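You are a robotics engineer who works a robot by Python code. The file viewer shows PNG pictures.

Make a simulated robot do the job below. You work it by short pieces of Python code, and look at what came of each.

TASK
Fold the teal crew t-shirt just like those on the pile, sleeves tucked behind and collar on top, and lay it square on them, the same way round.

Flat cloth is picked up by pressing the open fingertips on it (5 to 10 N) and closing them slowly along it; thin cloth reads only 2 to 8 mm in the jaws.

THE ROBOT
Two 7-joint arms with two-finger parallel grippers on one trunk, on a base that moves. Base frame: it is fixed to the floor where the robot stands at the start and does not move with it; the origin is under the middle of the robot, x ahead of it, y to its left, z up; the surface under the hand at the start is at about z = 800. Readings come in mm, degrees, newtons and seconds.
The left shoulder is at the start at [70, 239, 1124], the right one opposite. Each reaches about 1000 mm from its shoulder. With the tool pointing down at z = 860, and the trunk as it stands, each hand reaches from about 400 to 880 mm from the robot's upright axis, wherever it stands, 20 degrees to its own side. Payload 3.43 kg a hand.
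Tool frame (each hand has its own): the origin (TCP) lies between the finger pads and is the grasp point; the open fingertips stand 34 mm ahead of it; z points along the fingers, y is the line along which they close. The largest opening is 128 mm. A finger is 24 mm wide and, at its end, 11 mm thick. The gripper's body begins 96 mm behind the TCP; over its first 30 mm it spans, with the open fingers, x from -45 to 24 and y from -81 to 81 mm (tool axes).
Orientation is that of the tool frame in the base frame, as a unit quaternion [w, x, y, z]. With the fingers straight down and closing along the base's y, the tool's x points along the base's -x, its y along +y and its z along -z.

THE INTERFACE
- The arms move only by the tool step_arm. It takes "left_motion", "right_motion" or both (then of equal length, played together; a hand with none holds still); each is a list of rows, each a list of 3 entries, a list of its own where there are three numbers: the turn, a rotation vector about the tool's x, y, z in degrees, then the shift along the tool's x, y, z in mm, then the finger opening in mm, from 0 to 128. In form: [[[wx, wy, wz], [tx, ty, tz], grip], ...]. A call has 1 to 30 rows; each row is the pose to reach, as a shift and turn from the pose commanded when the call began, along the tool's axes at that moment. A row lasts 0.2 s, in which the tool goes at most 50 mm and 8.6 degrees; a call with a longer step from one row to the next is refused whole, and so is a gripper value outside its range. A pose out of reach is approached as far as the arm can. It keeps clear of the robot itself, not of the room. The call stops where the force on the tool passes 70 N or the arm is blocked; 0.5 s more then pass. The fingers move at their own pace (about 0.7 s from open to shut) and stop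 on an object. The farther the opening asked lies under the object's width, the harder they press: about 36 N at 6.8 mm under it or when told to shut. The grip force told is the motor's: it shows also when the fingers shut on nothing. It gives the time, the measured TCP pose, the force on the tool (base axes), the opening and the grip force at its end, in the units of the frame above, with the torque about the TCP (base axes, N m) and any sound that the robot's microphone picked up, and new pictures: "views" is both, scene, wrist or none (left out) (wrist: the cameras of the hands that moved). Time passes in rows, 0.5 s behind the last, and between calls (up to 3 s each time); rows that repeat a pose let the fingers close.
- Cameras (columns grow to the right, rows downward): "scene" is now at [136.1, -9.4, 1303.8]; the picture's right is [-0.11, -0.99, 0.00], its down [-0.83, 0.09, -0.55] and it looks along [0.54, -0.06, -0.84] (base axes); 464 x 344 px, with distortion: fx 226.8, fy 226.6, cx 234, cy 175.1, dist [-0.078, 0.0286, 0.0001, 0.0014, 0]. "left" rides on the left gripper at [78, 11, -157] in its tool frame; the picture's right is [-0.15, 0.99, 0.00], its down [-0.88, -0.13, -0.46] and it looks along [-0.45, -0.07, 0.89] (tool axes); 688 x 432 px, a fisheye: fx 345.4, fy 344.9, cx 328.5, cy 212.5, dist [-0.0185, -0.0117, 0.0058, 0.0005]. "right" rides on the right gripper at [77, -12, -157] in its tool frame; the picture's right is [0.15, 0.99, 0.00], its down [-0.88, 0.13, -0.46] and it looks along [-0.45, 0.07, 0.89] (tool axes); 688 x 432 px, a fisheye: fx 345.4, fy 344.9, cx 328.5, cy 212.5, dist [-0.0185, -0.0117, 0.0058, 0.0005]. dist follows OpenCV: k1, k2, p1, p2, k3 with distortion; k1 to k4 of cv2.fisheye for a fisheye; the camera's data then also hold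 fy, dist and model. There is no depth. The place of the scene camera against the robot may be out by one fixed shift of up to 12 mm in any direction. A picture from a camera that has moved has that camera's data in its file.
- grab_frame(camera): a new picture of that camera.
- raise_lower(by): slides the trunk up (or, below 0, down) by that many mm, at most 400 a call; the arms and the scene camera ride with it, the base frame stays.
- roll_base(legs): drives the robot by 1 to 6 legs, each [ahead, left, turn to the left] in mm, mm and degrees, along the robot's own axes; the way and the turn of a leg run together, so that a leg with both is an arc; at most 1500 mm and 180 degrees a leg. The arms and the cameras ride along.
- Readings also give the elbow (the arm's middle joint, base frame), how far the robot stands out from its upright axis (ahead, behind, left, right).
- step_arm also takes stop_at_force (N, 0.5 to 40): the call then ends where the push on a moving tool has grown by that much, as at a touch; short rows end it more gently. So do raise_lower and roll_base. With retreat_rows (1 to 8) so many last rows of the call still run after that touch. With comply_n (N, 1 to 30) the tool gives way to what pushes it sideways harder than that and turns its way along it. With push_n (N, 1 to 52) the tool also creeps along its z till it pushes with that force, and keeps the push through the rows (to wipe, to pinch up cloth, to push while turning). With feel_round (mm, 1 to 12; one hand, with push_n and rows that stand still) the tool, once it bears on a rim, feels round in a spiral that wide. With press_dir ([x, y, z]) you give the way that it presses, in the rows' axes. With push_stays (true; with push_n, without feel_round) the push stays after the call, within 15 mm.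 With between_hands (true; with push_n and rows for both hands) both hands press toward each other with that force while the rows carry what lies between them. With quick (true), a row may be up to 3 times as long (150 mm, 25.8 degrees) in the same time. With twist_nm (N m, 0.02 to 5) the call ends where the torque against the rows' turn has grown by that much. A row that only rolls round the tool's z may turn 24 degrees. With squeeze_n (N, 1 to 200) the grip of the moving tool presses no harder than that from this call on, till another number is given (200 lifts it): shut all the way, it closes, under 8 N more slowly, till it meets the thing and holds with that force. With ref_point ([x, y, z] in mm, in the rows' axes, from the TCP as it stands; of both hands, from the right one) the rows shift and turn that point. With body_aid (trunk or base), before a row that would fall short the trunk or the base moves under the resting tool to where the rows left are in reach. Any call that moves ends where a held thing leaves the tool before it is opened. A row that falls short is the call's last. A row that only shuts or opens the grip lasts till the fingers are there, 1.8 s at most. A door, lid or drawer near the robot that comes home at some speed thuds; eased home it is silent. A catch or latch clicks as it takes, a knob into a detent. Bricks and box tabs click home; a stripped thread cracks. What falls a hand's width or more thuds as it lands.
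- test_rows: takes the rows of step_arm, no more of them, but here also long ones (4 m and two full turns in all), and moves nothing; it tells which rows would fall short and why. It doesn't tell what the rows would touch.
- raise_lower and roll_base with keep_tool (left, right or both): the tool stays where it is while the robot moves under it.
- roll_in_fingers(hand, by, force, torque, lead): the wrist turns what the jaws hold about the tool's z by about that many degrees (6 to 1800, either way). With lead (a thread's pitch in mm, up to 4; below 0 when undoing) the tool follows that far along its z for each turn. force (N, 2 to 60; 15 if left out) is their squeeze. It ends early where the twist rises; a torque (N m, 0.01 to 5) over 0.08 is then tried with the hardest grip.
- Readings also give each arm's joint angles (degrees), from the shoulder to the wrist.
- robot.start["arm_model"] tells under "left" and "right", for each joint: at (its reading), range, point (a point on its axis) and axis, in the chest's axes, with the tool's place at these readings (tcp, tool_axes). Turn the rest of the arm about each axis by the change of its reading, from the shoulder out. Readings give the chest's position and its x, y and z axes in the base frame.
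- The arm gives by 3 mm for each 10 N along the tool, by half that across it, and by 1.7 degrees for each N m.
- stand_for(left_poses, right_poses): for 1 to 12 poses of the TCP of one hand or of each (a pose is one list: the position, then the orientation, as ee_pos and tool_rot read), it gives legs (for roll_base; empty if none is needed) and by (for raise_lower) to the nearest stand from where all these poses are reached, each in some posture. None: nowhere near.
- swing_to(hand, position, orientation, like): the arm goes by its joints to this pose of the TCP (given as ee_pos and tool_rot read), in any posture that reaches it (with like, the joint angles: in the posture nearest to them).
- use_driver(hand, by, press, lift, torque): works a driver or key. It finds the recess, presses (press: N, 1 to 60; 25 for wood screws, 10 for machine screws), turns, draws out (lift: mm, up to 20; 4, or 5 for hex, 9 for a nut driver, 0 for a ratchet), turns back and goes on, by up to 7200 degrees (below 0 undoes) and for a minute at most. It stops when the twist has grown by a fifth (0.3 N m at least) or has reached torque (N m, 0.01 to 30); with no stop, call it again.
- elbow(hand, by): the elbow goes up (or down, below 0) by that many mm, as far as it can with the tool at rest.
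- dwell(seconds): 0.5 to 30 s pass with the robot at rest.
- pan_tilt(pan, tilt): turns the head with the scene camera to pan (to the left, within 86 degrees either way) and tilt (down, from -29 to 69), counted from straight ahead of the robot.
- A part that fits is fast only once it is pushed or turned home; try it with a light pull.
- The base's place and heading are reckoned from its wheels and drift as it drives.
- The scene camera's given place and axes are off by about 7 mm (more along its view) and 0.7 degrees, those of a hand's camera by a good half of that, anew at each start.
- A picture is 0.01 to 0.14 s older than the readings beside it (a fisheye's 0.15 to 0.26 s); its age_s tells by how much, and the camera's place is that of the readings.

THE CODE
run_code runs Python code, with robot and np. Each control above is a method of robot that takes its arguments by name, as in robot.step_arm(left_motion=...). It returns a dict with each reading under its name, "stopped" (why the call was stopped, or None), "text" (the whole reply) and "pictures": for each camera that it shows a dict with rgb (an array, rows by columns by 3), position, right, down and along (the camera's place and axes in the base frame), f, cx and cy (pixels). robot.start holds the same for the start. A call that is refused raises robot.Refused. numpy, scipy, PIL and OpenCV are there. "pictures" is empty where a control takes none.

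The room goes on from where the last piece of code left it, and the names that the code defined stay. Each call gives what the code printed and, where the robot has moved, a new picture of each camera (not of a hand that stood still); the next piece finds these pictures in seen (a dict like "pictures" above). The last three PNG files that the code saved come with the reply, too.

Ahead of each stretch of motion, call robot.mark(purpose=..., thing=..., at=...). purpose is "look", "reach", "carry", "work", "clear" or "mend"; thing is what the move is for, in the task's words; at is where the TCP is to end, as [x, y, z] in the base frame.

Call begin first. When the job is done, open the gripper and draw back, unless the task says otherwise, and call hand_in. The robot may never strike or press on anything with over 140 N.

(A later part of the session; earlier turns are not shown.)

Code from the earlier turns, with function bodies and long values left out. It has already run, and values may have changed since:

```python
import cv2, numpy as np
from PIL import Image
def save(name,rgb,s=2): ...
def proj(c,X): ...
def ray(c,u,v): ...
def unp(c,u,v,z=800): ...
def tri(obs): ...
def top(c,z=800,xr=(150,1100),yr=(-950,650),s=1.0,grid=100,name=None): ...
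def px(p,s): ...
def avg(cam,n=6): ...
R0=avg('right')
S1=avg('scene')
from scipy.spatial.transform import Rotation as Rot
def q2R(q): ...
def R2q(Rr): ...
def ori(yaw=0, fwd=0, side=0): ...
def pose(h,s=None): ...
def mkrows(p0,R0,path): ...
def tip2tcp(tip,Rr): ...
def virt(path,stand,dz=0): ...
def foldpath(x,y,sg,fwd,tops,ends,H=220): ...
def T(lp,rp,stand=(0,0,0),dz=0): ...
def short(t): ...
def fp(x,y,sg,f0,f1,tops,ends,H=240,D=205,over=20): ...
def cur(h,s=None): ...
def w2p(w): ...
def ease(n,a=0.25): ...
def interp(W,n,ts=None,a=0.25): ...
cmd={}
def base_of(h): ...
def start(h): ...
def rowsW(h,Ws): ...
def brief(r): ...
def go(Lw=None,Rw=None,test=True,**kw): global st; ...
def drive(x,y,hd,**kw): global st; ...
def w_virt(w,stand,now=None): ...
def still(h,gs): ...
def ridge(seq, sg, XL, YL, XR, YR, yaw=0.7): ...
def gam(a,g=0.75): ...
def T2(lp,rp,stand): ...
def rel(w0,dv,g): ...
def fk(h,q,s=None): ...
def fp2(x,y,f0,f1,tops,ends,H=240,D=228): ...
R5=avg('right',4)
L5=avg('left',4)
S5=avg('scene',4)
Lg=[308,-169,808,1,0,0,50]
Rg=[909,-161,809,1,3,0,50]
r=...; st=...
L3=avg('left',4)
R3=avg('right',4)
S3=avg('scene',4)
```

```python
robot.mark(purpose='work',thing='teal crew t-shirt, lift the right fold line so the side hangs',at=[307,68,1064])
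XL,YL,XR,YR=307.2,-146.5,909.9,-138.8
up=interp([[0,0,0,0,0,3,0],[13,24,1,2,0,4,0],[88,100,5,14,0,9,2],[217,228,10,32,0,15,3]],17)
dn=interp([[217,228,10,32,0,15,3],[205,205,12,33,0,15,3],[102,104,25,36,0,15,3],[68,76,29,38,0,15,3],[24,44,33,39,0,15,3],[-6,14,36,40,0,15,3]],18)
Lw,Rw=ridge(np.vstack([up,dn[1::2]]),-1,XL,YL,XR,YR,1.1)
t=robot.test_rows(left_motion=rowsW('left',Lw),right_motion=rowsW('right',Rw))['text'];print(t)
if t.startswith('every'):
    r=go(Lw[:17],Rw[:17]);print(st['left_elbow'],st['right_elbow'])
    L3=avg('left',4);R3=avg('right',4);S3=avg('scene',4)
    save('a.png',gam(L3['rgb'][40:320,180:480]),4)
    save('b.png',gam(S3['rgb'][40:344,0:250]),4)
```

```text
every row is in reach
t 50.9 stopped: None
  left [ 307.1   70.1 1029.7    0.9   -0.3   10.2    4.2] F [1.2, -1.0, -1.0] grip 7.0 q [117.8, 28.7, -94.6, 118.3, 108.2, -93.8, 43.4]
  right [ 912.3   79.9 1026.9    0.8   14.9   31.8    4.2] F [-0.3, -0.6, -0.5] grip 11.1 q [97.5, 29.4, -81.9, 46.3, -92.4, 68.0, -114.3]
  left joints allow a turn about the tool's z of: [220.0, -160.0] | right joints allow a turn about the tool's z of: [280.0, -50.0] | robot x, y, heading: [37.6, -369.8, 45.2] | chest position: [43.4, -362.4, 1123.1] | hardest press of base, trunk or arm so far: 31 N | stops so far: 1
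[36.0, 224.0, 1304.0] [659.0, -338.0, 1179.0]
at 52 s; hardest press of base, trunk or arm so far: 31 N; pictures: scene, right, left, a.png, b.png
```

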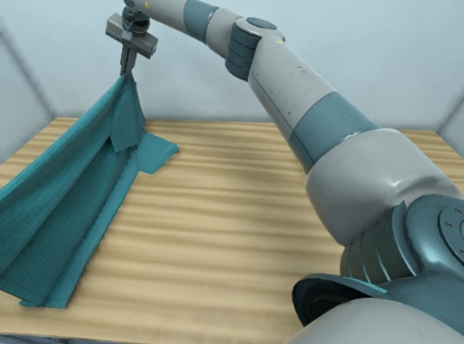

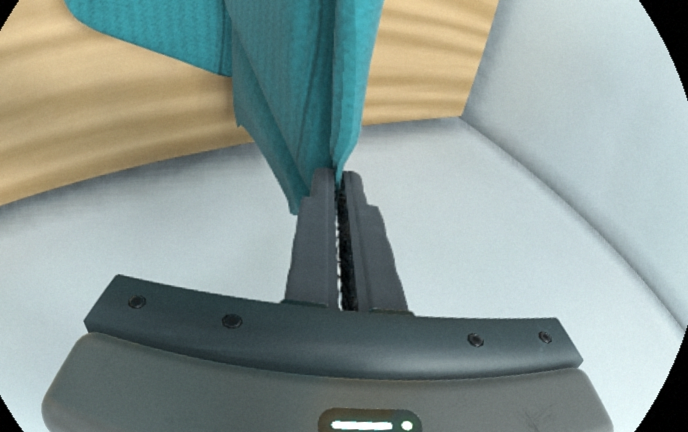

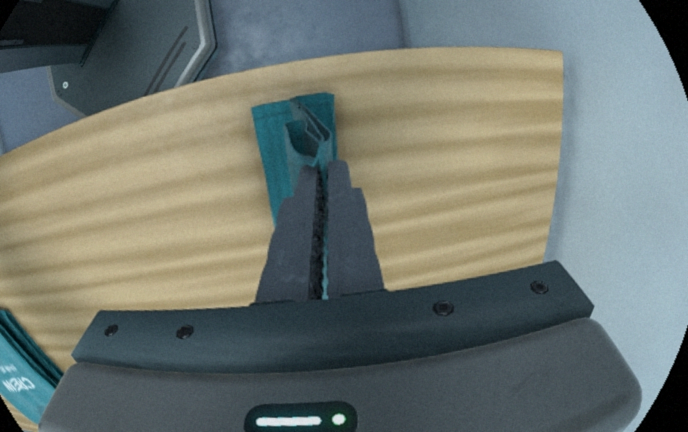

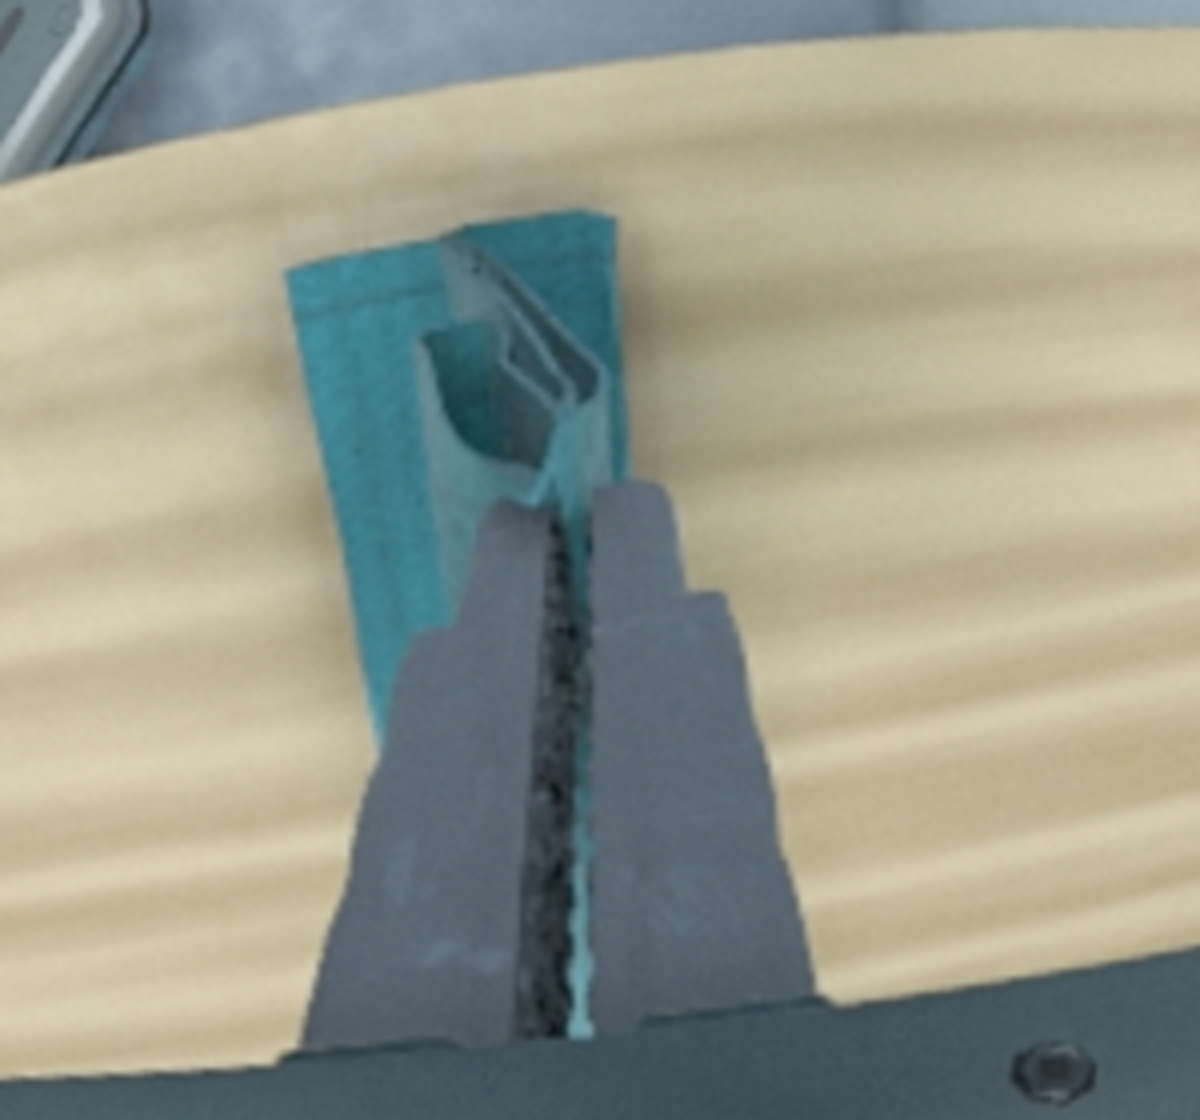

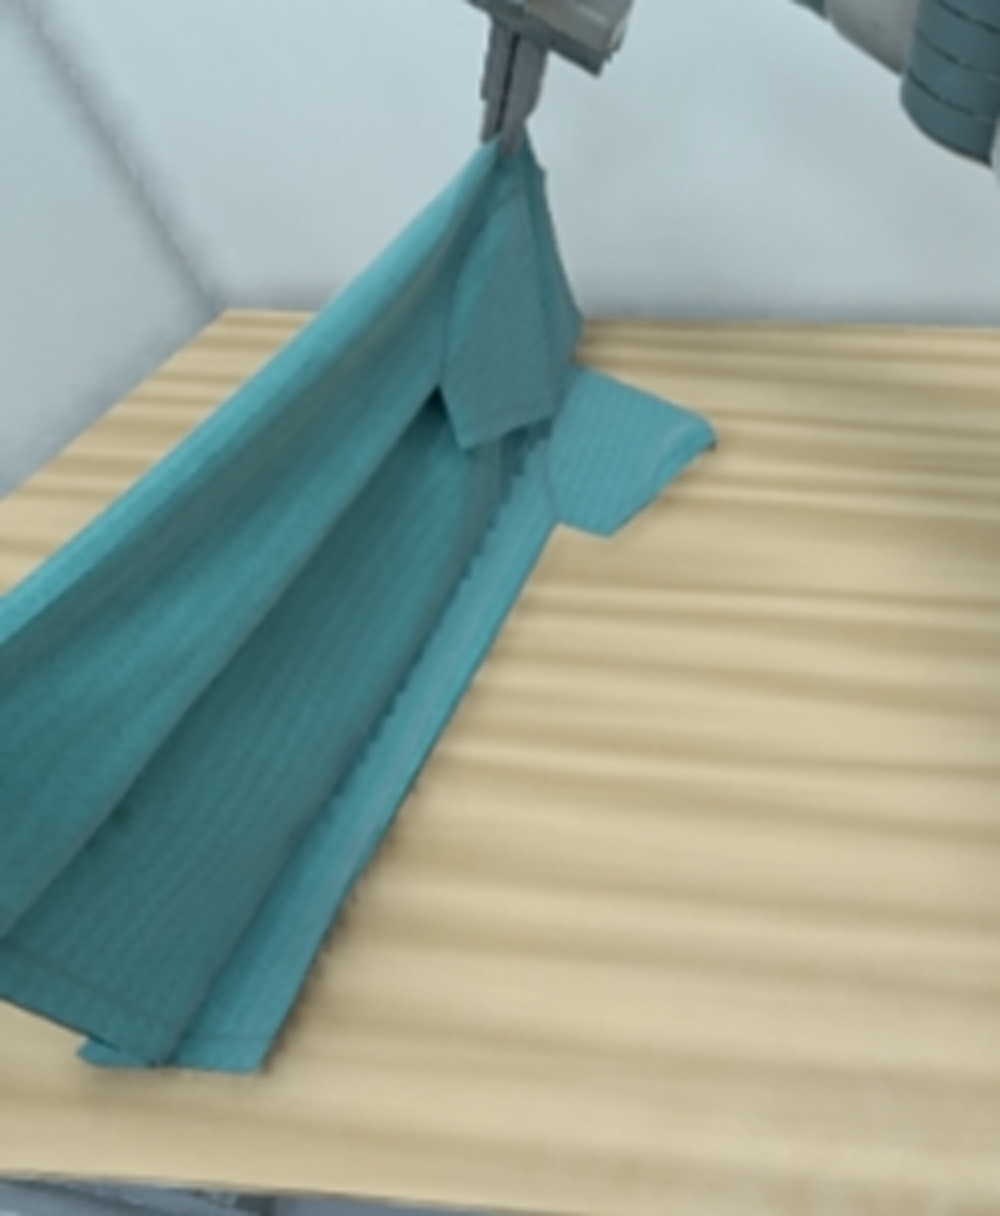

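```python
save('a.png',gam(R3['rgb'][0:240,40:400]),4)
save('b.png',gam(S3['rgb'][60:190,80:200]),8)
print(tri([(S3,145,121),(R3,236,124)]))
print(tri([(S3,135.5,83),(R3,293,212)]))
print('sleeve1 tip',tri([(S3,178.5,150),(R3,65,5)]))
for z in (940,950,960): print(unp(L3,285,124,z),unp(L3,303,121,z))
```

```text
(array([979.4,  95.3, 811.9]), [array([ 1.6, -0.3]), array([ 4.9, -2.9])])
(array([978.4,  90.4, 976.3]), [array([ 1.1, -0.1]), array([ 4.1, -2.3])])
sleeve1 tip (array([815.2, -85.3, 796.8]), [array([ 1.5, -0.8]), array([ 5.1, -4.4])])
[282.   54.3 940. ] [282.2  69.2 940. ]
[280.2  54.  950. ] [280.3  68.4 950. ]
[278.3  53.7 960. ] [278.4  67.6 960. ]
at 52 s; hardest press of base, trunk or arm so far: 31 N; pictures: a.png, b.png
```

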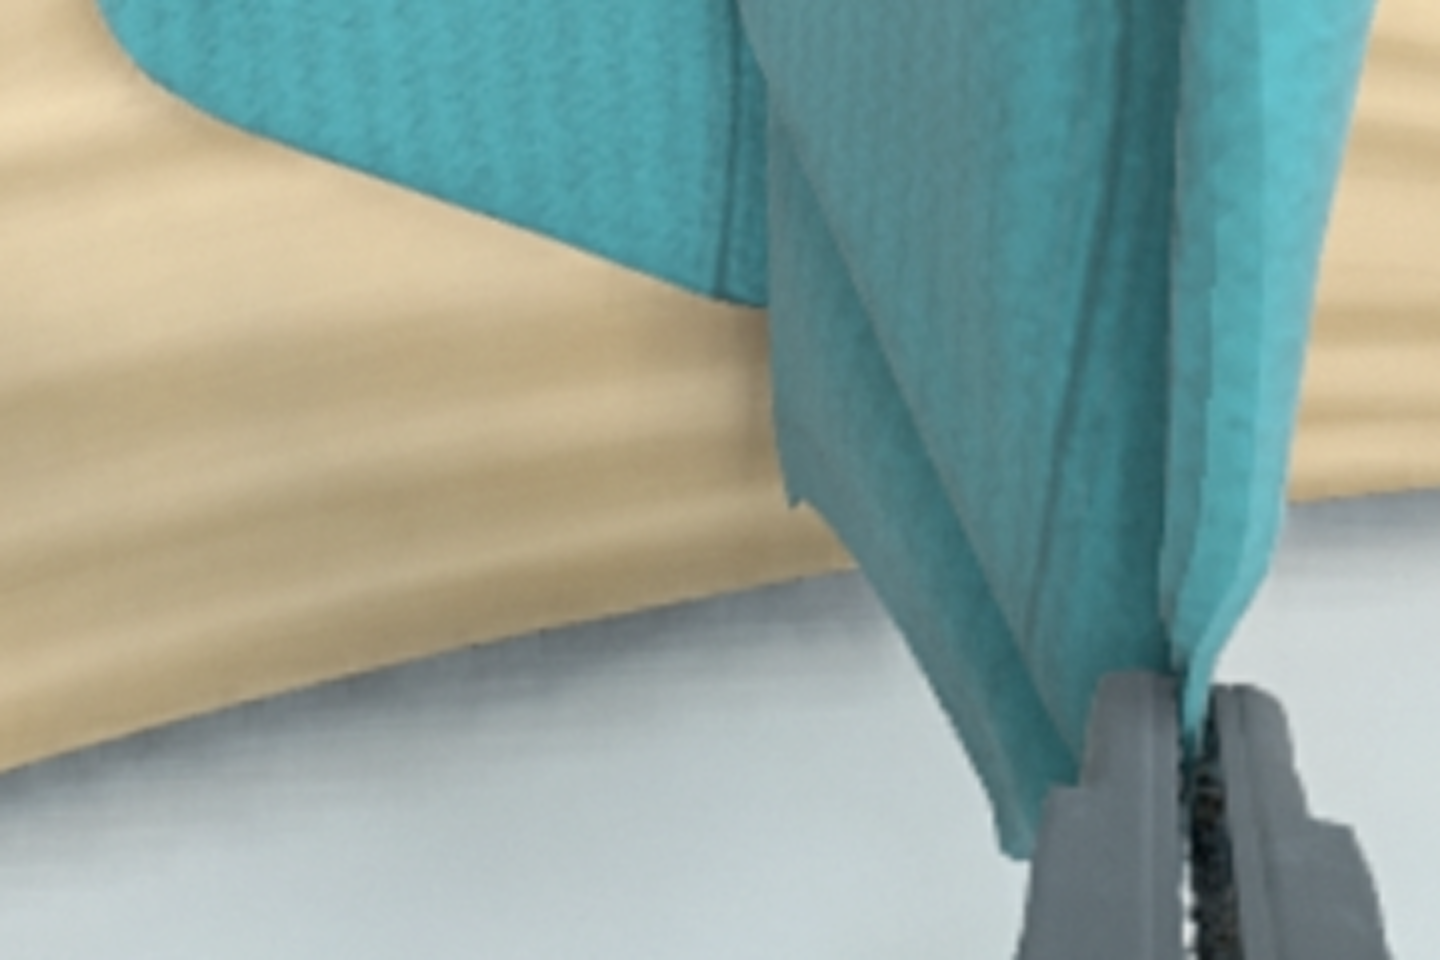

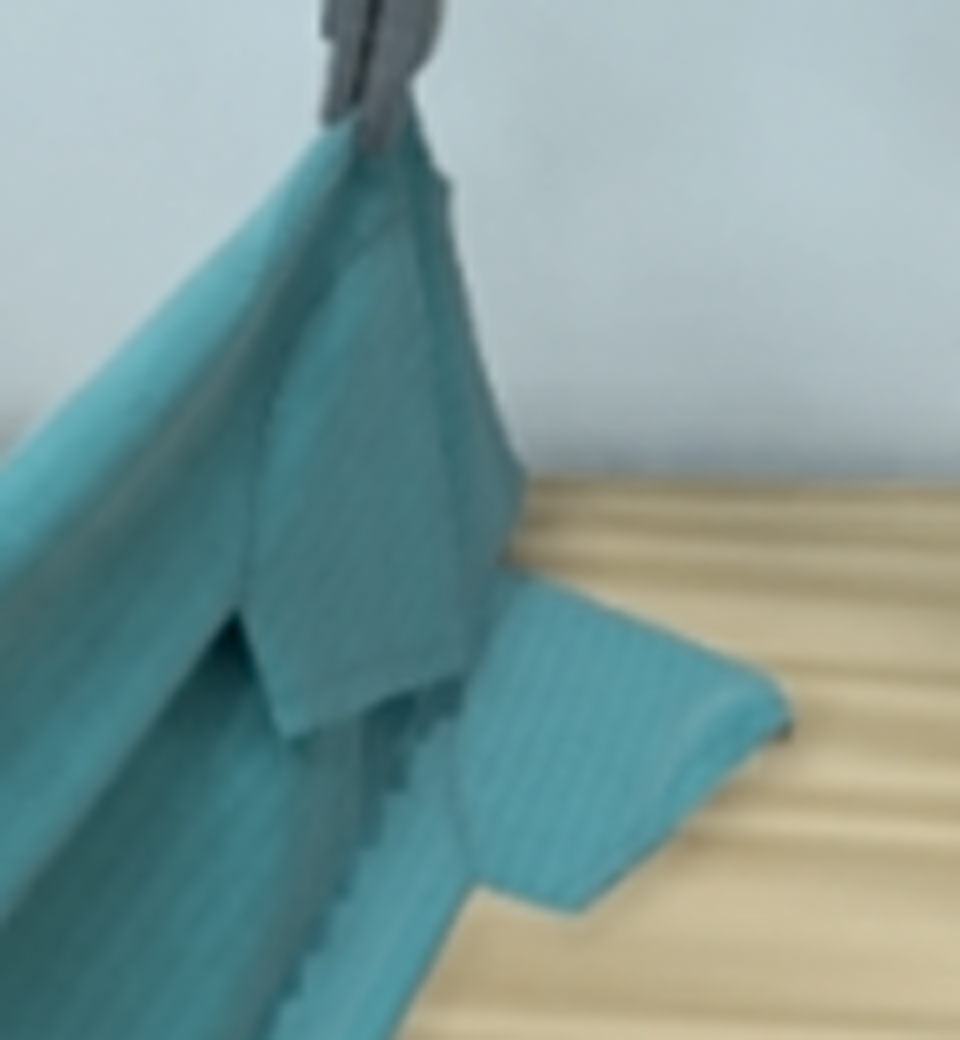

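```python
d=ray(S3,138.3,143.6)
for x in (790,810,830,850):
    p=S3['position']+d*(x-S3['position'][0])/d[0];print(p,proj(R3,p),np.linalg.norm(p-[912,80,1027]))
d=ray(S3,116,152)
for x in (660,680,700):
    p=S3['position']+d*(x-S3['position'][0])/d[0];print('low corner',p)
print('fingertip check',proj(S3,[912,80,1027]))
top(S3,z=804,xr=(200,1040),yr=(-300,350),s=1,grid=50,name='c.png')
```

```text
[790.   53.9 836.8] [217.6 -42.1] 227.48118896458695
[810.  66. 821.] [224.6 -23. ] 230.26099482279375
[830.   78.2 805.3] [231.   -5.7] 236.40016864480324
[850.   90.4 789.5] [236.7   9.9] 245.64696889696887
low corner [660.   53.6 905.5]
low corner [680.   69.1 888.4]
low corner [700.   84.5 871.2]
fingertip check [128.1  76.5]
at 52 s; hardest press of base, trunk or arm so far: 31 N; pictures: c.png
```

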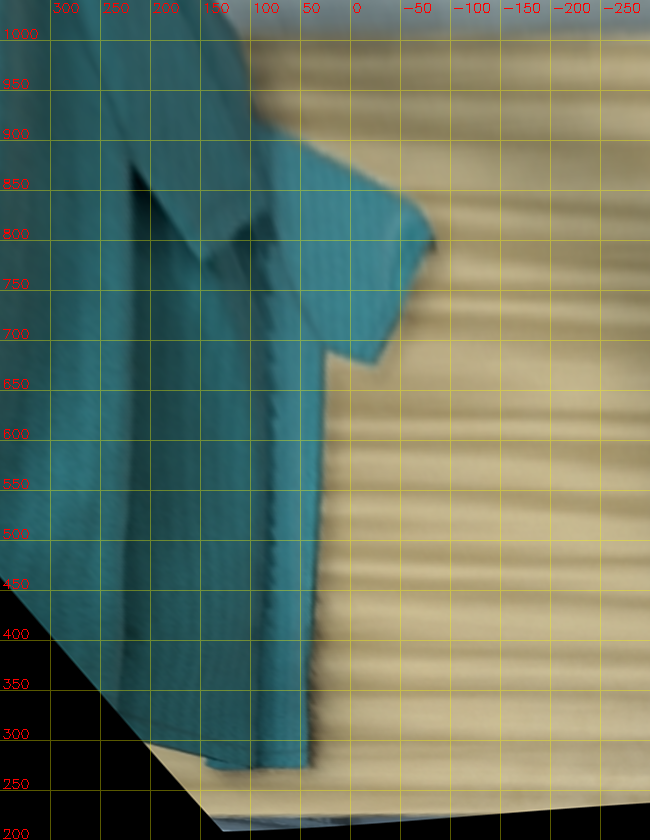

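```python
robot.mark(purpose='work',thing='teal crew t-shirt, lay the right fold over its side and sleeve',at=[307,-173,843])
dn=interp([[217,228,10,32,0,15,3],[203,219,11,33,0,15,3],[178,202,14,33,0,15,3],[99,108,25,36,0,15,3],[71,76,29,38,0,15,3],[26,43,33,39,0,15,3],[-6,15,36,40,0,15,3]],19)
Lw,Rw=ridge(dn,-1,XL,YL,XR,YR,1.1)
r=go(Lw,Rw);print(st['left_elbow'],st['right_elbow'])
L3=avg('left',4);R3=avg('right',4);S3=avg('scene',4)
top(S3,z=810,xr=(200,1040),yr=(-400,350),s=1,grid=50,name='c.png')
save('a.png',gam(L3['rgb'][90:250,260:600]),4)
```

```text
t 55.9 stopped: None
  left [ 305.3 -152.2  815.7    1.3   -0.1   36.1    4.2] F [-0.1, -0.3, -2.1] grip 7.0 q [102.6, -22.7, -111.6, 123.1, 91.6, -97.2, 99.6]
  right [ 910.7 -144.6  814.1    1.1   15.2   39.6    4.2] F [0.6, -0.1, 0.2] grip 11.0 q [73.9, 64.6, -83.0, 84.2, -93.0, 39.7, -112.4]
  left joints allow a turn about the tool's z of: [270.0, -70.0] | right joints allow a turn about the tool's z of: [280.0, -60.0] | robot x, y, heading: [37.6, -369.8, 45.2] | chest position: [44.1, -365.0, 1125.7] | hardest press of base, trunk or arm so far: 31 N | stops so far: 1
[321.0, -16.0, 1198.0] [669.0, -600.0, 1071.0]
at 56 s; hardest press of base, trunk or arm so far: 31 N; pictures: scene, right, left, c.png, a.png
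```

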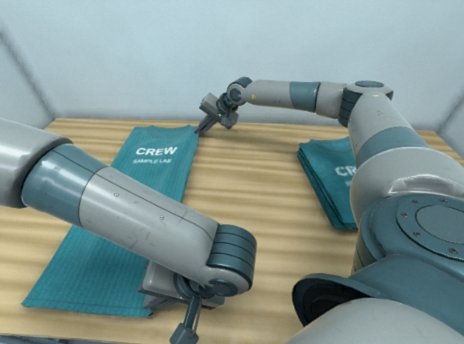

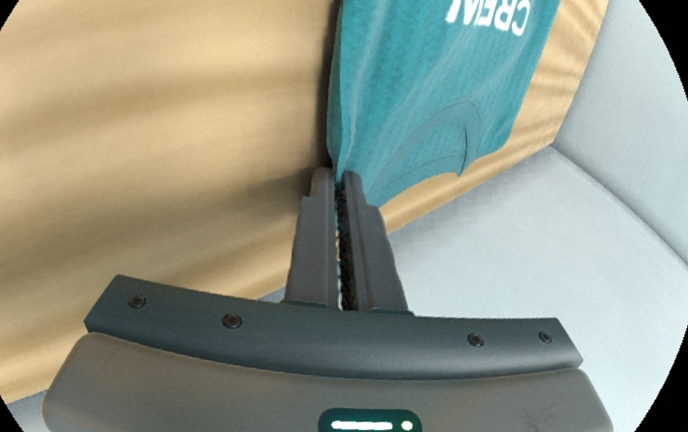

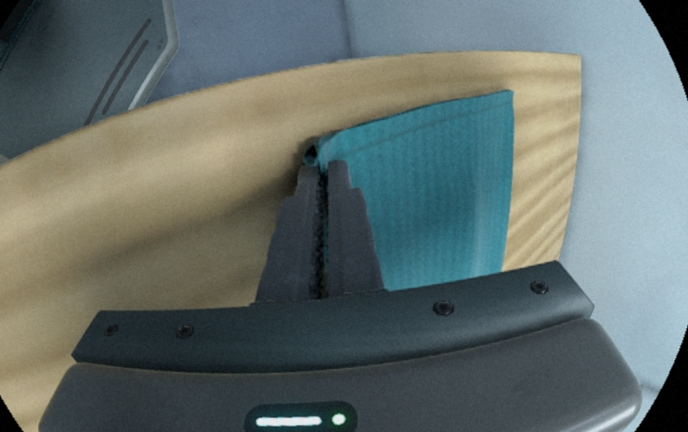

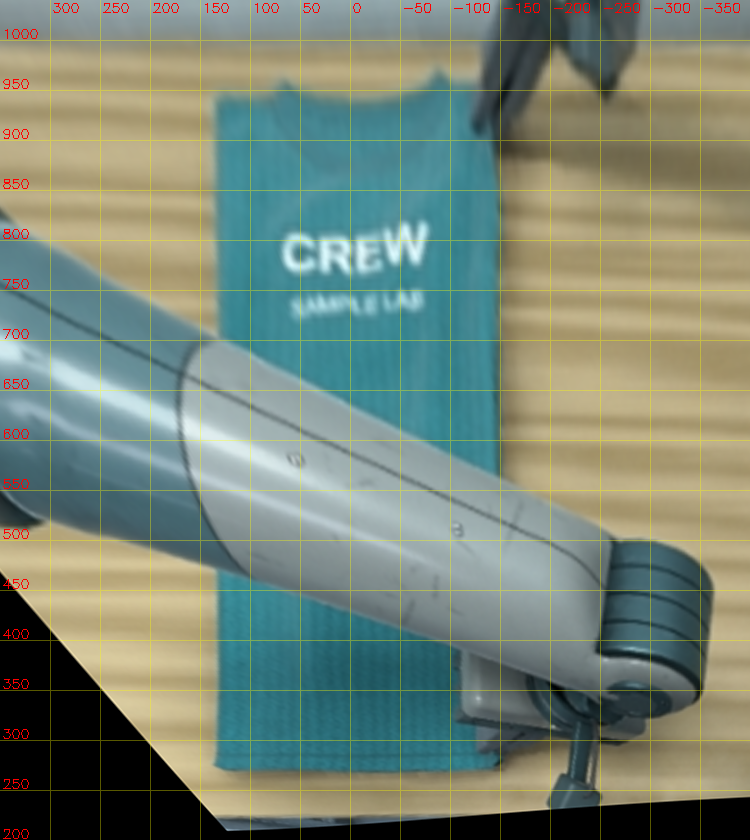

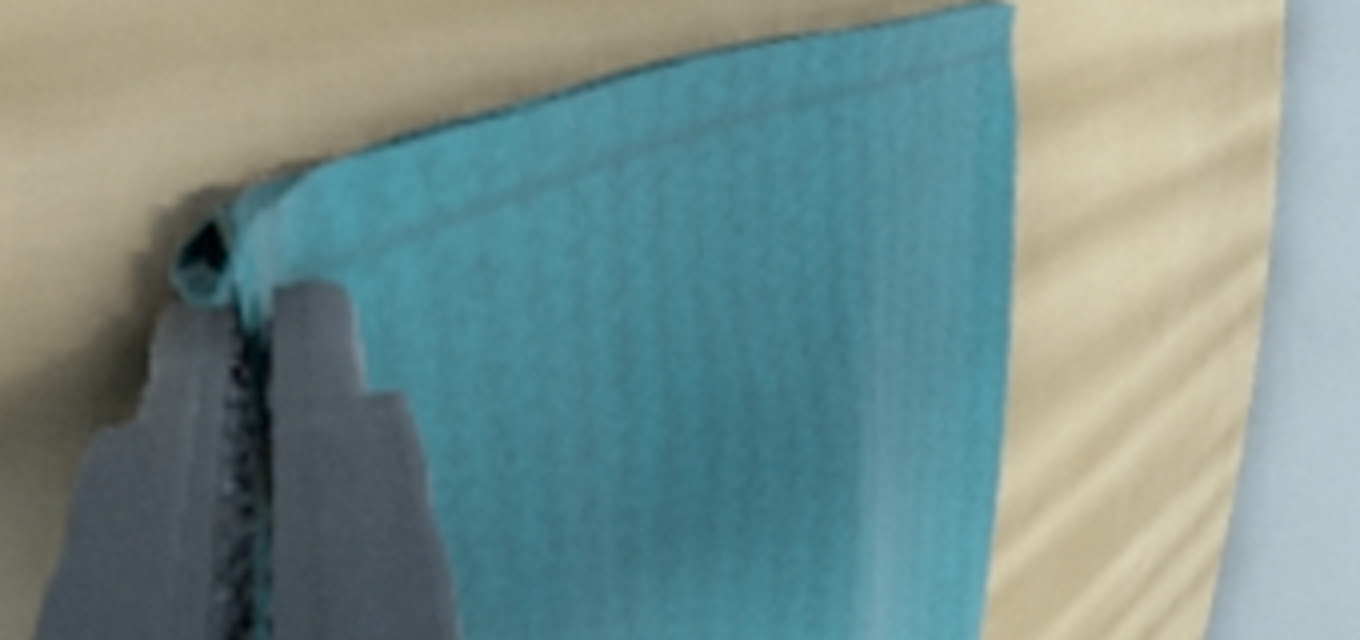

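```python
save('a.png',np.hstack([S5['rgb'][90:160,404:464],S1['rgb'][40:110,235:295]]),10)
save('b.png',R0['rgb'][280:350,0:80],10)
for c,u,v in [(S5,433,130),(S5,450,120),(S5,462,109)]:
    d=ray(c,u,v);print([np.round(c['position']+d*(x-c['position'][0])/d[0]) for x in (1020,1050)])
for c,u,v in [(S1,265,70),(S1,268,25)]:
    d=ray(c,u,v);print([np.round(c['position']+d*(x-c['position'][0])/d[0]) for x in (1020,1050)])
for c,u,v in [(S5,52,114),(S5,5,50)]:
    d=ray(c,u,v);print([np.round(c['position']+d*(x-c['position'][0])/d[0]) for x in (1020,1050)])
def pair(cx,cy,z,hd,tilt,half=108,g=0):
    n=np.array([-np.sin(np.radians(hd)),np.cos(np.radians(hd))])
    return ([cx+half*n[0],cy+half*n[1],z,hd-90,0,tilt,g],[cx-half*n[0],cy-half*n[1],z,hd-90,0,tilt,g])
PE=np.array([525,-706.]);ax=np.array([np.cos(np.radians(12.5)),np.sin(np.radians(12.5))])
def lastpath(t0=30,t1=45):
    seq=[pair(612,-25,900,1,0),pair(612,-25,806,1,0),pair(612,-25,1000,1,10),pair(612,-40,1190,1,t0),pair(740,-350,1230,7,t0+5),pair(*(PE+ax*355),1210,12.5,t1),pair(*(PE+ax*200),1070,12.5,t1),pair(*(PE+ax*20),880,12.5,t1),pair(*(PE-ax*20),930,12.5,t1-10)]
    return [w2p(s[0]) for s in seq],[w2p(s[1]) for s in seq]
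pre={'left':[w2p([310,-165,860,1,0,30,30]),w2p([480,60,930,-50,0,0,50]),w2p([612,83,900,-89,0,0,50])],'right':[w2p([905,-165,860,1,15,30,30]),w2p([780,-150,930,-45,0,0,50]),w2p([612,-133,900,-89,0,0,50])]}
def T3(lp,rp,stand,dz=0):
    now=st['robot x, y, heading']
    def cv(path):
        Z=Rot.from_euler('z',now[2]-stand[2],degrees=True)
        return [(Z.apply(np.array(p)-[stand[0],stand[1],dz])+[now[0],now[1],0],Z*Rr,g) for p,Rr,g in path]
    return short(robot.test_rows(left_motion=mkrows(*pose('left'),pre['left']+cv(lp)),right_motion=mkrows(*pose('right'),pre['right']+cv(rp)))['text'])
for ps in (5,-5,-15):
  for by in (-330,-370):
    for dz in (0,100):
      print((37,by,ps),dz,T3(*lastpath(),(37,by,ps),dz))
```

```text
[array([ 1020., -1134.,   794.]), array([ 1050., -1163.,   775.])]
[array([ 1020., -1173.,   845.]), array([ 1050., -1203.,   828.])]
[array([ 1020., -1186.,   896.]), array([ 1050., -1217.,   881.])]
[array([ 1020., -1116.,   825.]), array([ 1050., -1151.,   808.])]
[array([ 1020., -1106.,  1060.]), array([ 1050., -1141.,  1051.])]
[array([1020.,  560.,  814.]), array([1050.,  591.,  796.])]
[array([1020.,  584., 1081.]), array([1050.,  617., 1072.])]
(37, -330, 5) 0 [('left', 'row 9, 10, 11, 12 ', "the arm would meet the robot's body", '73.0')]
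(37, -330, 5) 100 [('left', 'row 9, 10, 11, 12 ', 'joint 2 at its end (1 is at the shoulder)', '41.0')]
(37, -370, 5) 0 [('left', 'row 9, 10, 11, 12 ', "the arm would meet the robot's body", '37.0')]
(37, -370, 5) 100 [('left', 'row 9, 11, 12 ', 'joint 2 at its end (1 is at the shoulder)', '7.0')]
(37, -330, -5) 0 [('left', 'row 11, 12 ', 'joint 2, 6 at its end (1 is at the shoulder)', '22.0')]
(37, -330, -5) 100 [('left', 'row 11, 12 ', "the arm would meet the robot's body", '16.0')]
(37, -370, -5) 0 OK
(37, -370, -5) 100 [('right', 'row 5 ', 'joint 2 at its end (1 is at the shoulder)', '70.0')]
(37, -330, -15) 0 [('right', 'row 4, 5, 6, 7 ', 'joint 2 at its end (1 is at the shoulder)', '42.0')]
(37, -330, -15) 100 [('right', 'row 4, 5, 6, 7 ', 'joint 2 at its end (1 is at the shoulder)', '43.0')]
(37, -370, -15) 0 [('right', 'row 4, 5, 6, 7, 8 ', 'joint 2 at its end (1 is at the shoulder)', '81.0')]
(37, -370, -15) 100 [('right', 'row 4, 5, 6, 7 ', 'joint 2 at its end (1 is at the shoulder)', '82.0')]
at 56 s; hardest press of base, trunk or arm so far: 31 N; pictures: scene, a.png, b.png
```

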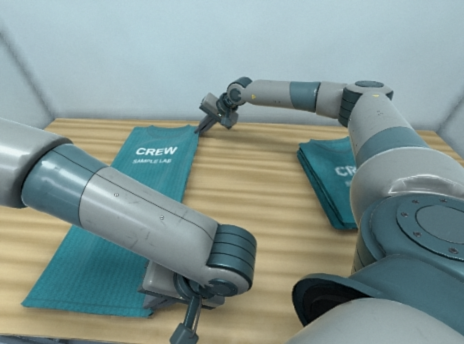

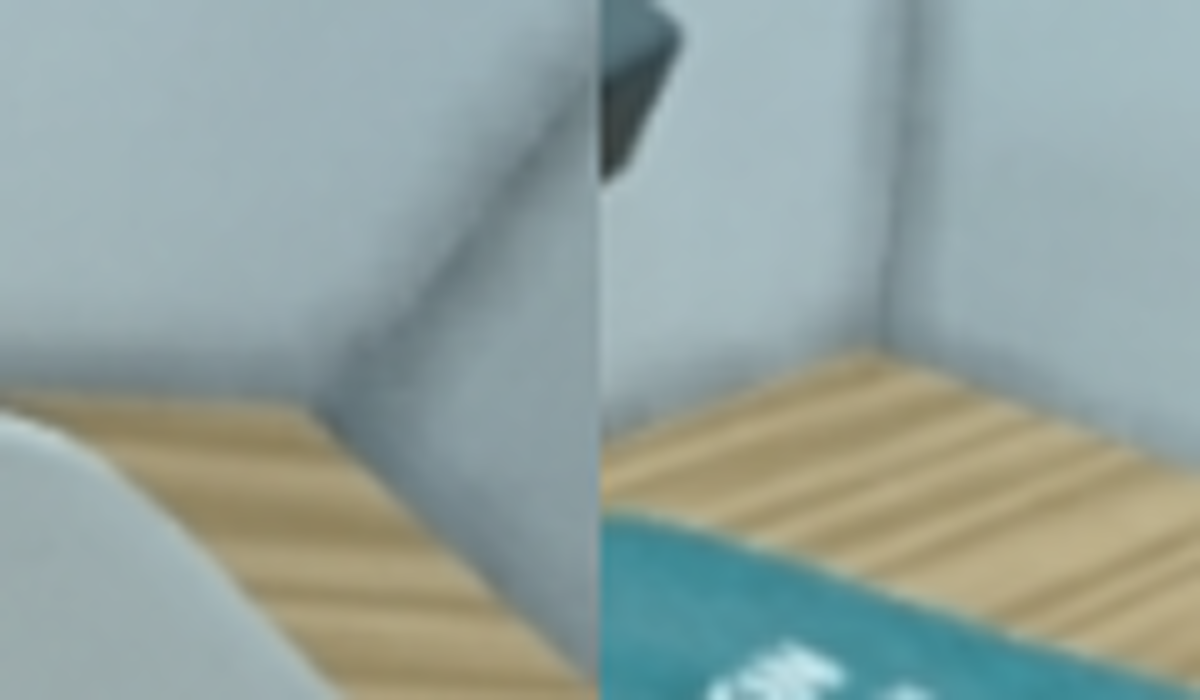

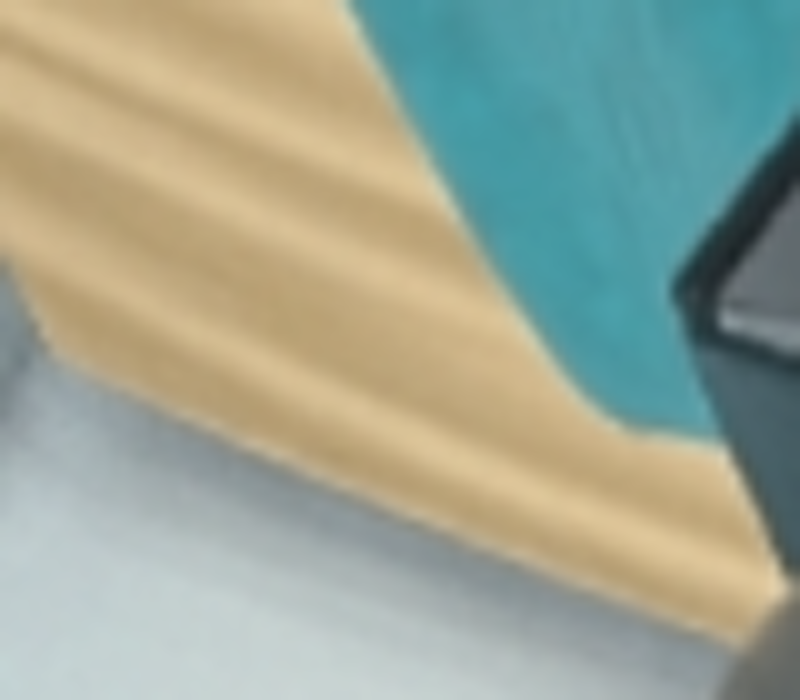

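```python
def laypath(t1=45,t2=40):
    seq=[pair(*(PE+ax*345),1235,12.5,t1),pair(*(PE+ax*335),1190,12.5,t1),pair(*(PE+ax*200),1070,12.5,t1),pair(*(PE+ax*10),880,12.5,t2),pair(*(PE-ax*25),925,12.5,t2-5)]
    return [w2p(s[0]) for s in seq],[w2p(s[1]) for s in seq]
pre0={k:list(v) for k,v in pre.items()}
for (tx,ty,tt) in [(612,-25,30),(600,-60,25)]:
    seq=[pair(612,-25,806,1,0),pair(612,-25,1000,1,10),pair(612,-25,1150,1,tt-5),pair(tx,ty,1240,1,tt)]
    pre={'left':pre0['left']+[w2p(s[0]) for s in seq],'right':pre0['right']+[w2p(s[1]) for s in seq]}
    print('lift',tx,ty,tt,T3([],[],(0,0,0)))
for ps in (0,-10,-20):
  for bx in (-40,0,37):
    for by in (-375,):
      print((bx,by,ps),T3(*laypath(),(bx,by,ps),0))
```

```text
lift 612 -25 30 OK
lift 600 -60 25 OK
(-40, -375, 0) [('left', 'row 8, 9, 10 ', 'joint 2 at its end (1 is at the shoulder)', '54.0')]
(0, -375, 0) [('left', 'row 8, 9 ', "the arm would meet the robot's body", '22.0')]
(37, -375, 0) [('left', 'row 12 ', 'joint 2, 6 at its end (1 is at the shoulder)', '39.0')]
(-40, -375, -10) [('left', 'row 8 ', 'the arm is stretched', '9.0' | 'right', 'row 8 ', 'the arm is stretched', '19.0')]
(0, -375, -10) OK
(37, -375, -10) OK
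(-40, -375, -20) [('right', 'row 8, 9 ', 'the arm is stretched', '65.0')]
(0, -375, -20) [('right', 'row 8 ', 'the arm is stretched', '23.0')]
(37, -375, -20) OK
at 56 s; hardest press of base, trunk or arm so far: 31 N; pictures: scene
```

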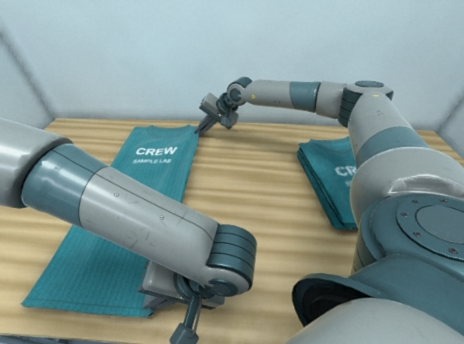

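```python
robot.mark(purpose='clear',thing='teal crew t-shirt, right fold',at=[305,-190,876])
l0=start('left');r0=start('right')
def rel2(w0,dv,g,ds=0):
    w=w0.copy();w[:3]+=dv;w[6]=g;w[5]+=ds;return w
Lw=np.vstack([[rel2(l0,[0,-1,1],12),rel2(l0,[0,-3,3],20,-1),rel2(l0,[0,-7,5],23,-2)],interp([rel2(l0,[0,-7,5],23,-2),rel2(l0,[0,-26,26],25,-8),[335,-160,890,-6,0,12,40],[490,20,915,-52,0,0,58],[612,80,900,-89,0,0,60]],20,a=0.3)])
Rw=np.vstack([[rel2(r0,[0,-1,1],12),rel2(r0,[0,-3,3],20),rel2(r0,[-1,-7,5],23)],interp([rel2(r0,[-1,-7,5],23),rel2(r0,[-7,-26,26],25,-3),[875,-180,890,-6,10,22,40],[740,-165,915,-52,3,5,58],[612,-135,900,-89,0,0,60]],20,a=0.3)])
r=go(Lw,Rw);print(st['left_elbow'],st['right_elbow'])
if r:
    L6=avg('left',4);R6=avg('right',4);S6=avg('scene',4)
    top(S6,z=812,xr=(200,1040),yr=(-400,350),s=1,grid=50,name='c.png')
    Image.fromarray(np.hstack([top(c,z=812,xr=(230,1020),yr=(-300,250),s=1.2,grid=50) for c in (L6,R6)])).save('a.png')
```

```text
Traceback (most recent call last):
  File "code32", line 8, in <module>
    r=go(Lw,Rw);print(st['left_elbow'],st['right_elbow'])
  File "code9", line 37, in go
    r=robot.step_arm(**m,**kw);st=r
Refused: row 13 steps farther than a row can; nothing moved
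at 56 s; hardest press of base, trunk or arm so far: 31 N; pictures: scene
```

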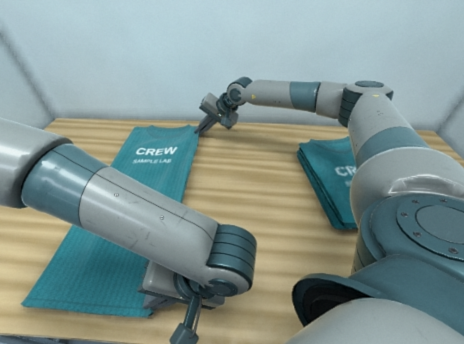

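```python
def maxstep(Ws):
    ps=[w2p(w) for w in Ws]
    return max(np.linalg.norm(a[0]-b[0]) for a,b in zip(ps,ps[1:])),max(np.degrees((a[1].inv()*b[1]).magnitude()) for a,b in zip(ps,ps[1:]))
ts=[0,0.1,0.29,0.68,1]
Lw=np.vstack([[rel2(l0,[0,-1,1],12),rel2(l0,[0,-3,3],20,-1),rel2(l0,[0,-7,5],23,-2)],interp([rel2(l0,[0,-7,5],23,-2),rel2(l0,[0,-26,26],25,-8),[335,-160,890,-6,0,12,40],[490,20,915,-52,0,0,58],[612,80,900,-89,0,0,60]],22,ts=ts,a=0.2)])
Rw=np.vstack([[rel2(r0,[0,-1,1],12),rel2(r0,[0,-3,3],20),rel2(r0,[-1,-7,5],23)],interp([rel2(r0,[-1,-7,5],23),rel2(r0,[-7,-26,26],25,-3),[875,-180,890,-6,10,22,40],[740,-165,915,-52,3,5,58],[612,-135,900,-89,0,0,60]],22,ts=ts,a=0.2)])
print(maxstep(Lw),maxstep(Rw))
r=go(Lw,Rw);print(st['left_elbow'],st['right_elbow'])
if r:
    L6=avg('left',4);R6=avg('right',4);S6=avg('scene',4)
    top(S6,z=812,xr=(200,1040),yr=(-400,350),s=1,grid=50,name='c.png')
    Image.fromarray(np.hstack([top(c,z=812,xr=(230,1020),yr=(-300,250),s=1.2,grid=50) for c in (L6,R6)])).save('a.png')
```

```text
(np.float64(42.01246409602873), np.float64(7.847151545009092)) (np.float64(22.598567642553657), np.float64(7.914458331700374))
t 61.9 stopped: None
  left [613.   79.8 897.7 -88.9  -0.3  -0.2  59.2] F [-0.2, -0.4, -0.4] grip 0.1 q [94.3, -6.5, -90.1, 47.6, 93.1, -92.5, -80.2]
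  right [ 611.5 -132.8  896.2  -89.4    0.2   -0.    57.9] F [0.0, -0.6, -0.1] grip 0.0 q [92.1, 46.6, -85.6, 110.6, -86.8, 95.2, 18.8]
  left joints allow a turn about the tool's z of: [90.0, -250.0] | right joints allow a turn about the tool's z of: [150.0, -190.0] | robot x, y, heading: [37.6, -369.8, 45.2] | chest position: [44.2, -363.2, 1123.5] | hardest press of base, trunk or arm so far: 31 N | stops so far: 1
[271.0, 95.0, 1155.0] [687.0, -461.0, 1138.0]
at 62 s; hardest press of base, trunk or arm so far: 31 N; pictures: scene, right, left, c.png, a.png
```

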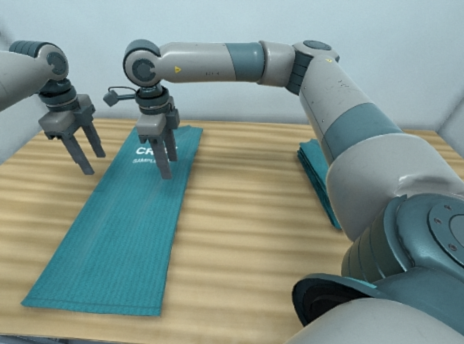

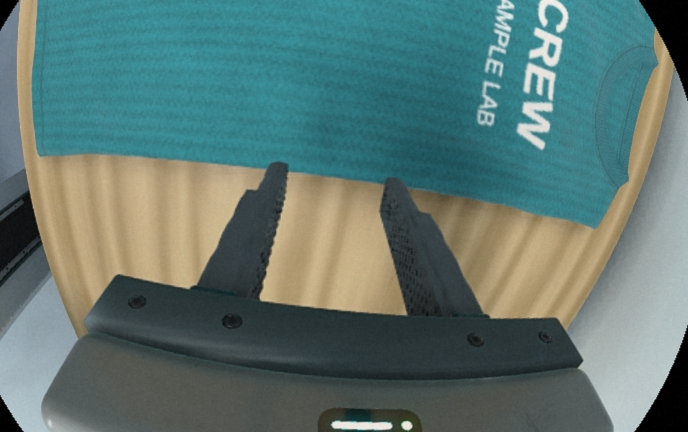

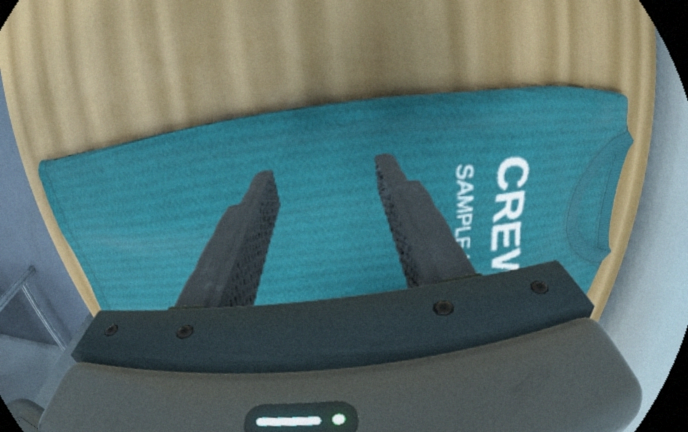

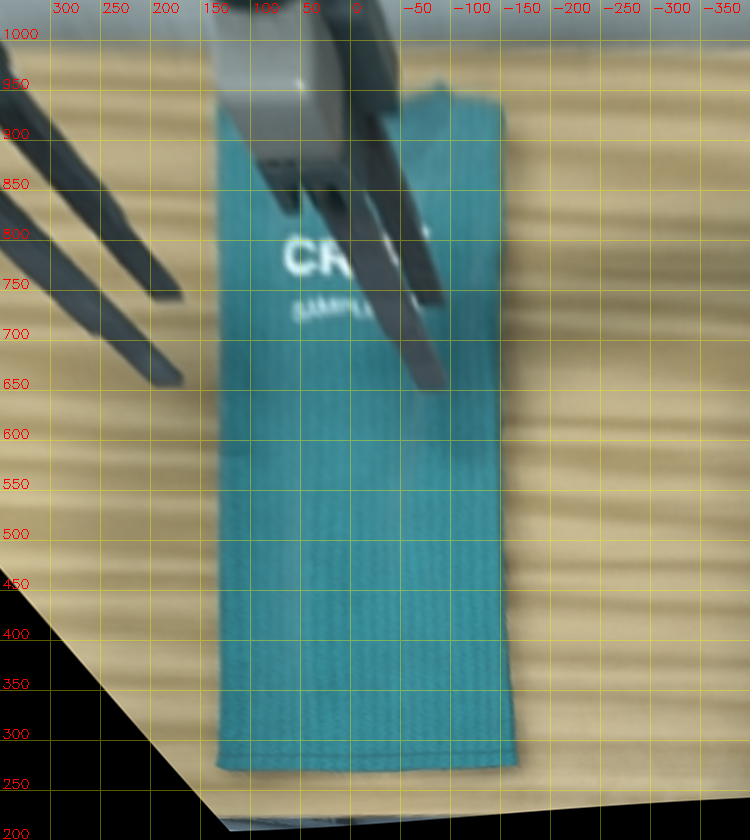

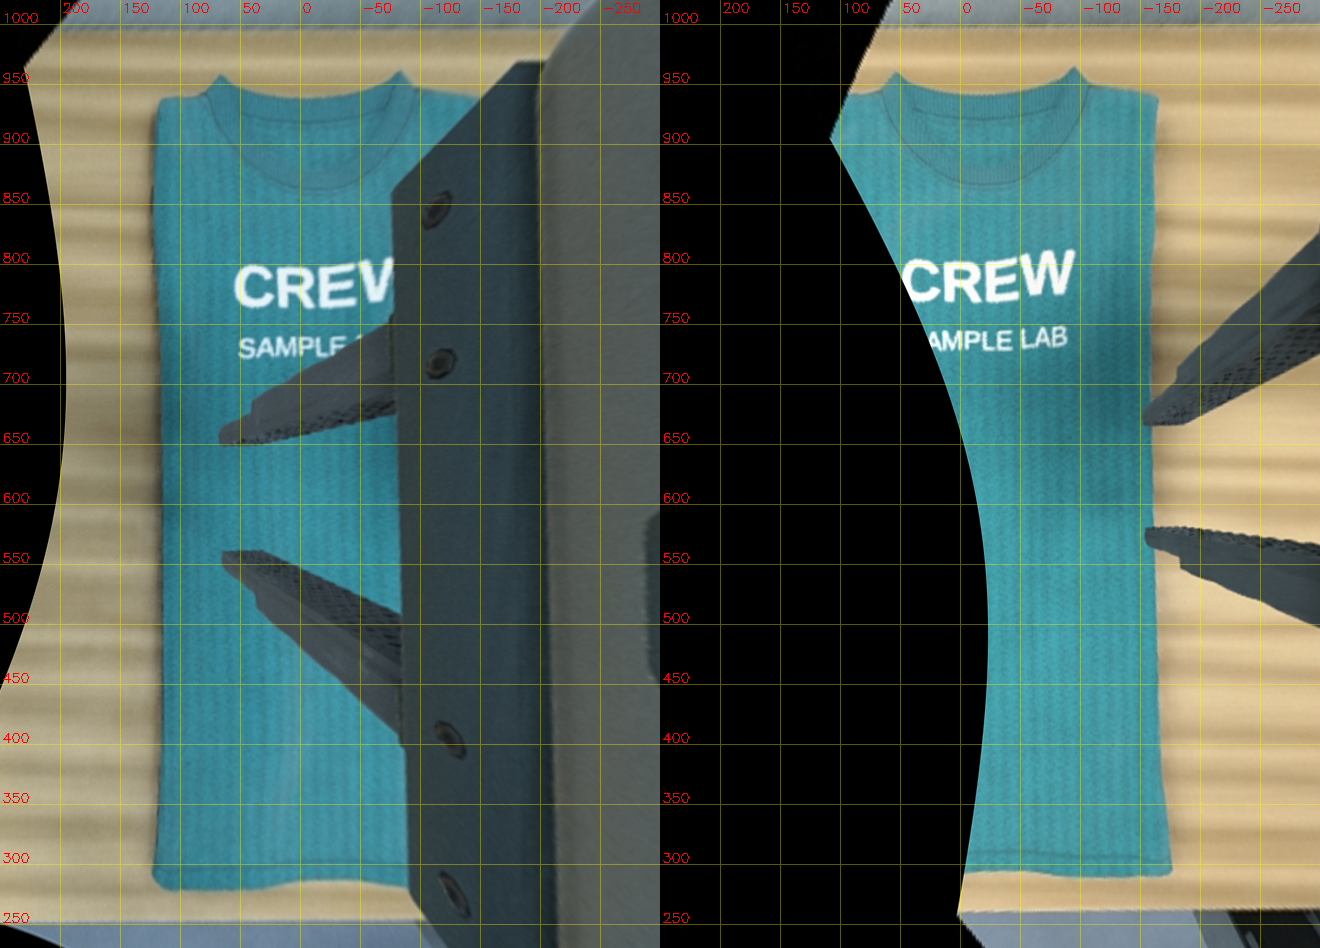

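```python
robot.mark(purpose='reach',thing='teal crew t-shirt, middle line of the strip',at=[612,78,840])
Lg=[612,78,815,-89.3,0,0,60];Rg=[614,-124,815,-89.3,0,0,60]
r=go(interp([start('left'),Lg],6),interp([start('right'),Rg],6))
if r and not r['stopped']:
    r=robot.step_arm(left_motion=still('left',[60]*5),right_motion=still('right',[60]*5),push_n=8);st=r;cmd.clear();brief(r)
    if min(r['left_ft_force'][2],r['right_ft_force'][2])>5:
        robot.mark(purpose='work',thing='teal crew t-shirt, pinch the middle line',at=[612,78,840])
        gs=[54,48,42,36,30,24,18,12,6,0,0]
        r=robot.step_arm(left_motion=still('left',gs),right_motion=still('right',gs),push_n=8);st=r;cmd.clear();brief(r)
        L3=avg('left',4);R3=avg('right',4);S3=avg('scene',4)
        save('a.png',gam(np.hstack([L3['rgb'][60:260,230:420],R3['rgb'][100:300,250:440]])),4)
        top(S3,z=812,xr=(200,1040),yr=(-400,350),s=1,grid=50,name='c.png')
```

```text
t 64.0 stopped: None
  left [612.5  78.1 812.6 -89.4  -0.2  -0.4  59.2] F [0.4, 0.1, 0.4] grip 0.1 q [88.0, -6.6, -93.5, 47.7, 90.3, -86.5, -80.4]
  right [ 613.5 -122.8  811.5  -89.2    0.2   -0.    57.9] F [-0.3, 0.0, 0.0] grip 0.1 q [85.3, 45.4, -89.8, 108.9, -94.3, 88.3, 18.1]
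  left joints allow a turn about the tool's z of: [90.0, -250.0] | right joints allow a turn about the tool's z of: [150.0, -190.0] | robot x, y, heading: [37.6, -369.8, 45.2] | chest position: [44.2, -363.2, 1124.2] | hardest press of base, trunk or arm so far: 31 N | stops so far: 1
t 65.4 stopped: None
  left [612.3  78.2 805.1 -89.4  -0.4  -0.1  59.2] F [0.7, -0.8, 7.4] grip 0.0 q [87.3, -6.6, -93.6, 47.5, 89.7, -85.8, -80.5]
  right [ 613.6 -122.3  804.6  -89.2    0.1    0.1   57.9] F [0.3, -0.7, 9.2] grip 0.1 q [84.6, 45.3, -90.0, 108.5, -95.2, 87.7, 17.9]
  left joints allow a turn about the tool's z of: [90.0, -250.0] | right joints allow a turn about the tool's z of: [150.0, -190.0] | robot x, y, heading: [37.6, -369.8, 45.2] | chest position: [42.9, -364.0, 1124.5] | hardest press of base, trunk or arm so far: 31 N | stops so far: 1
t 74.7 stopped: None
  left [612.2  77.5 805.5 -89.5  -0.3  -0.3   9. ] F [-0.2, -0.6, 6.9] grip 16.0 q [87.2, -6.9, -93.3, 47.0, 89.6, -86.1, -80.8]
  right [ 614.  -122.   804.8  -89.4    0.2    0.1    8.3] F [-1.1, -0.8, 8.9] grip 17.0 q [84.4, 45.2, -89.7, 108.3, -95.1, 87.9, 17.9]
  left joints allow a turn about the tool's z of: [90.0, -250.0] | right joints allow a turn about the tool's z of: [150.0, -190.0] | robot x, y, heading: [37.6, -369.8, 45.2] | chest position: [42.7, -364.1, 1124.3] | hardest press of base, trunk or arm so far: 31 N | stops so far: 1
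at 75 s; hardest press of base, trunk or arm so far: 31 N; pictures: scene, right, left, a.png, c.png
```

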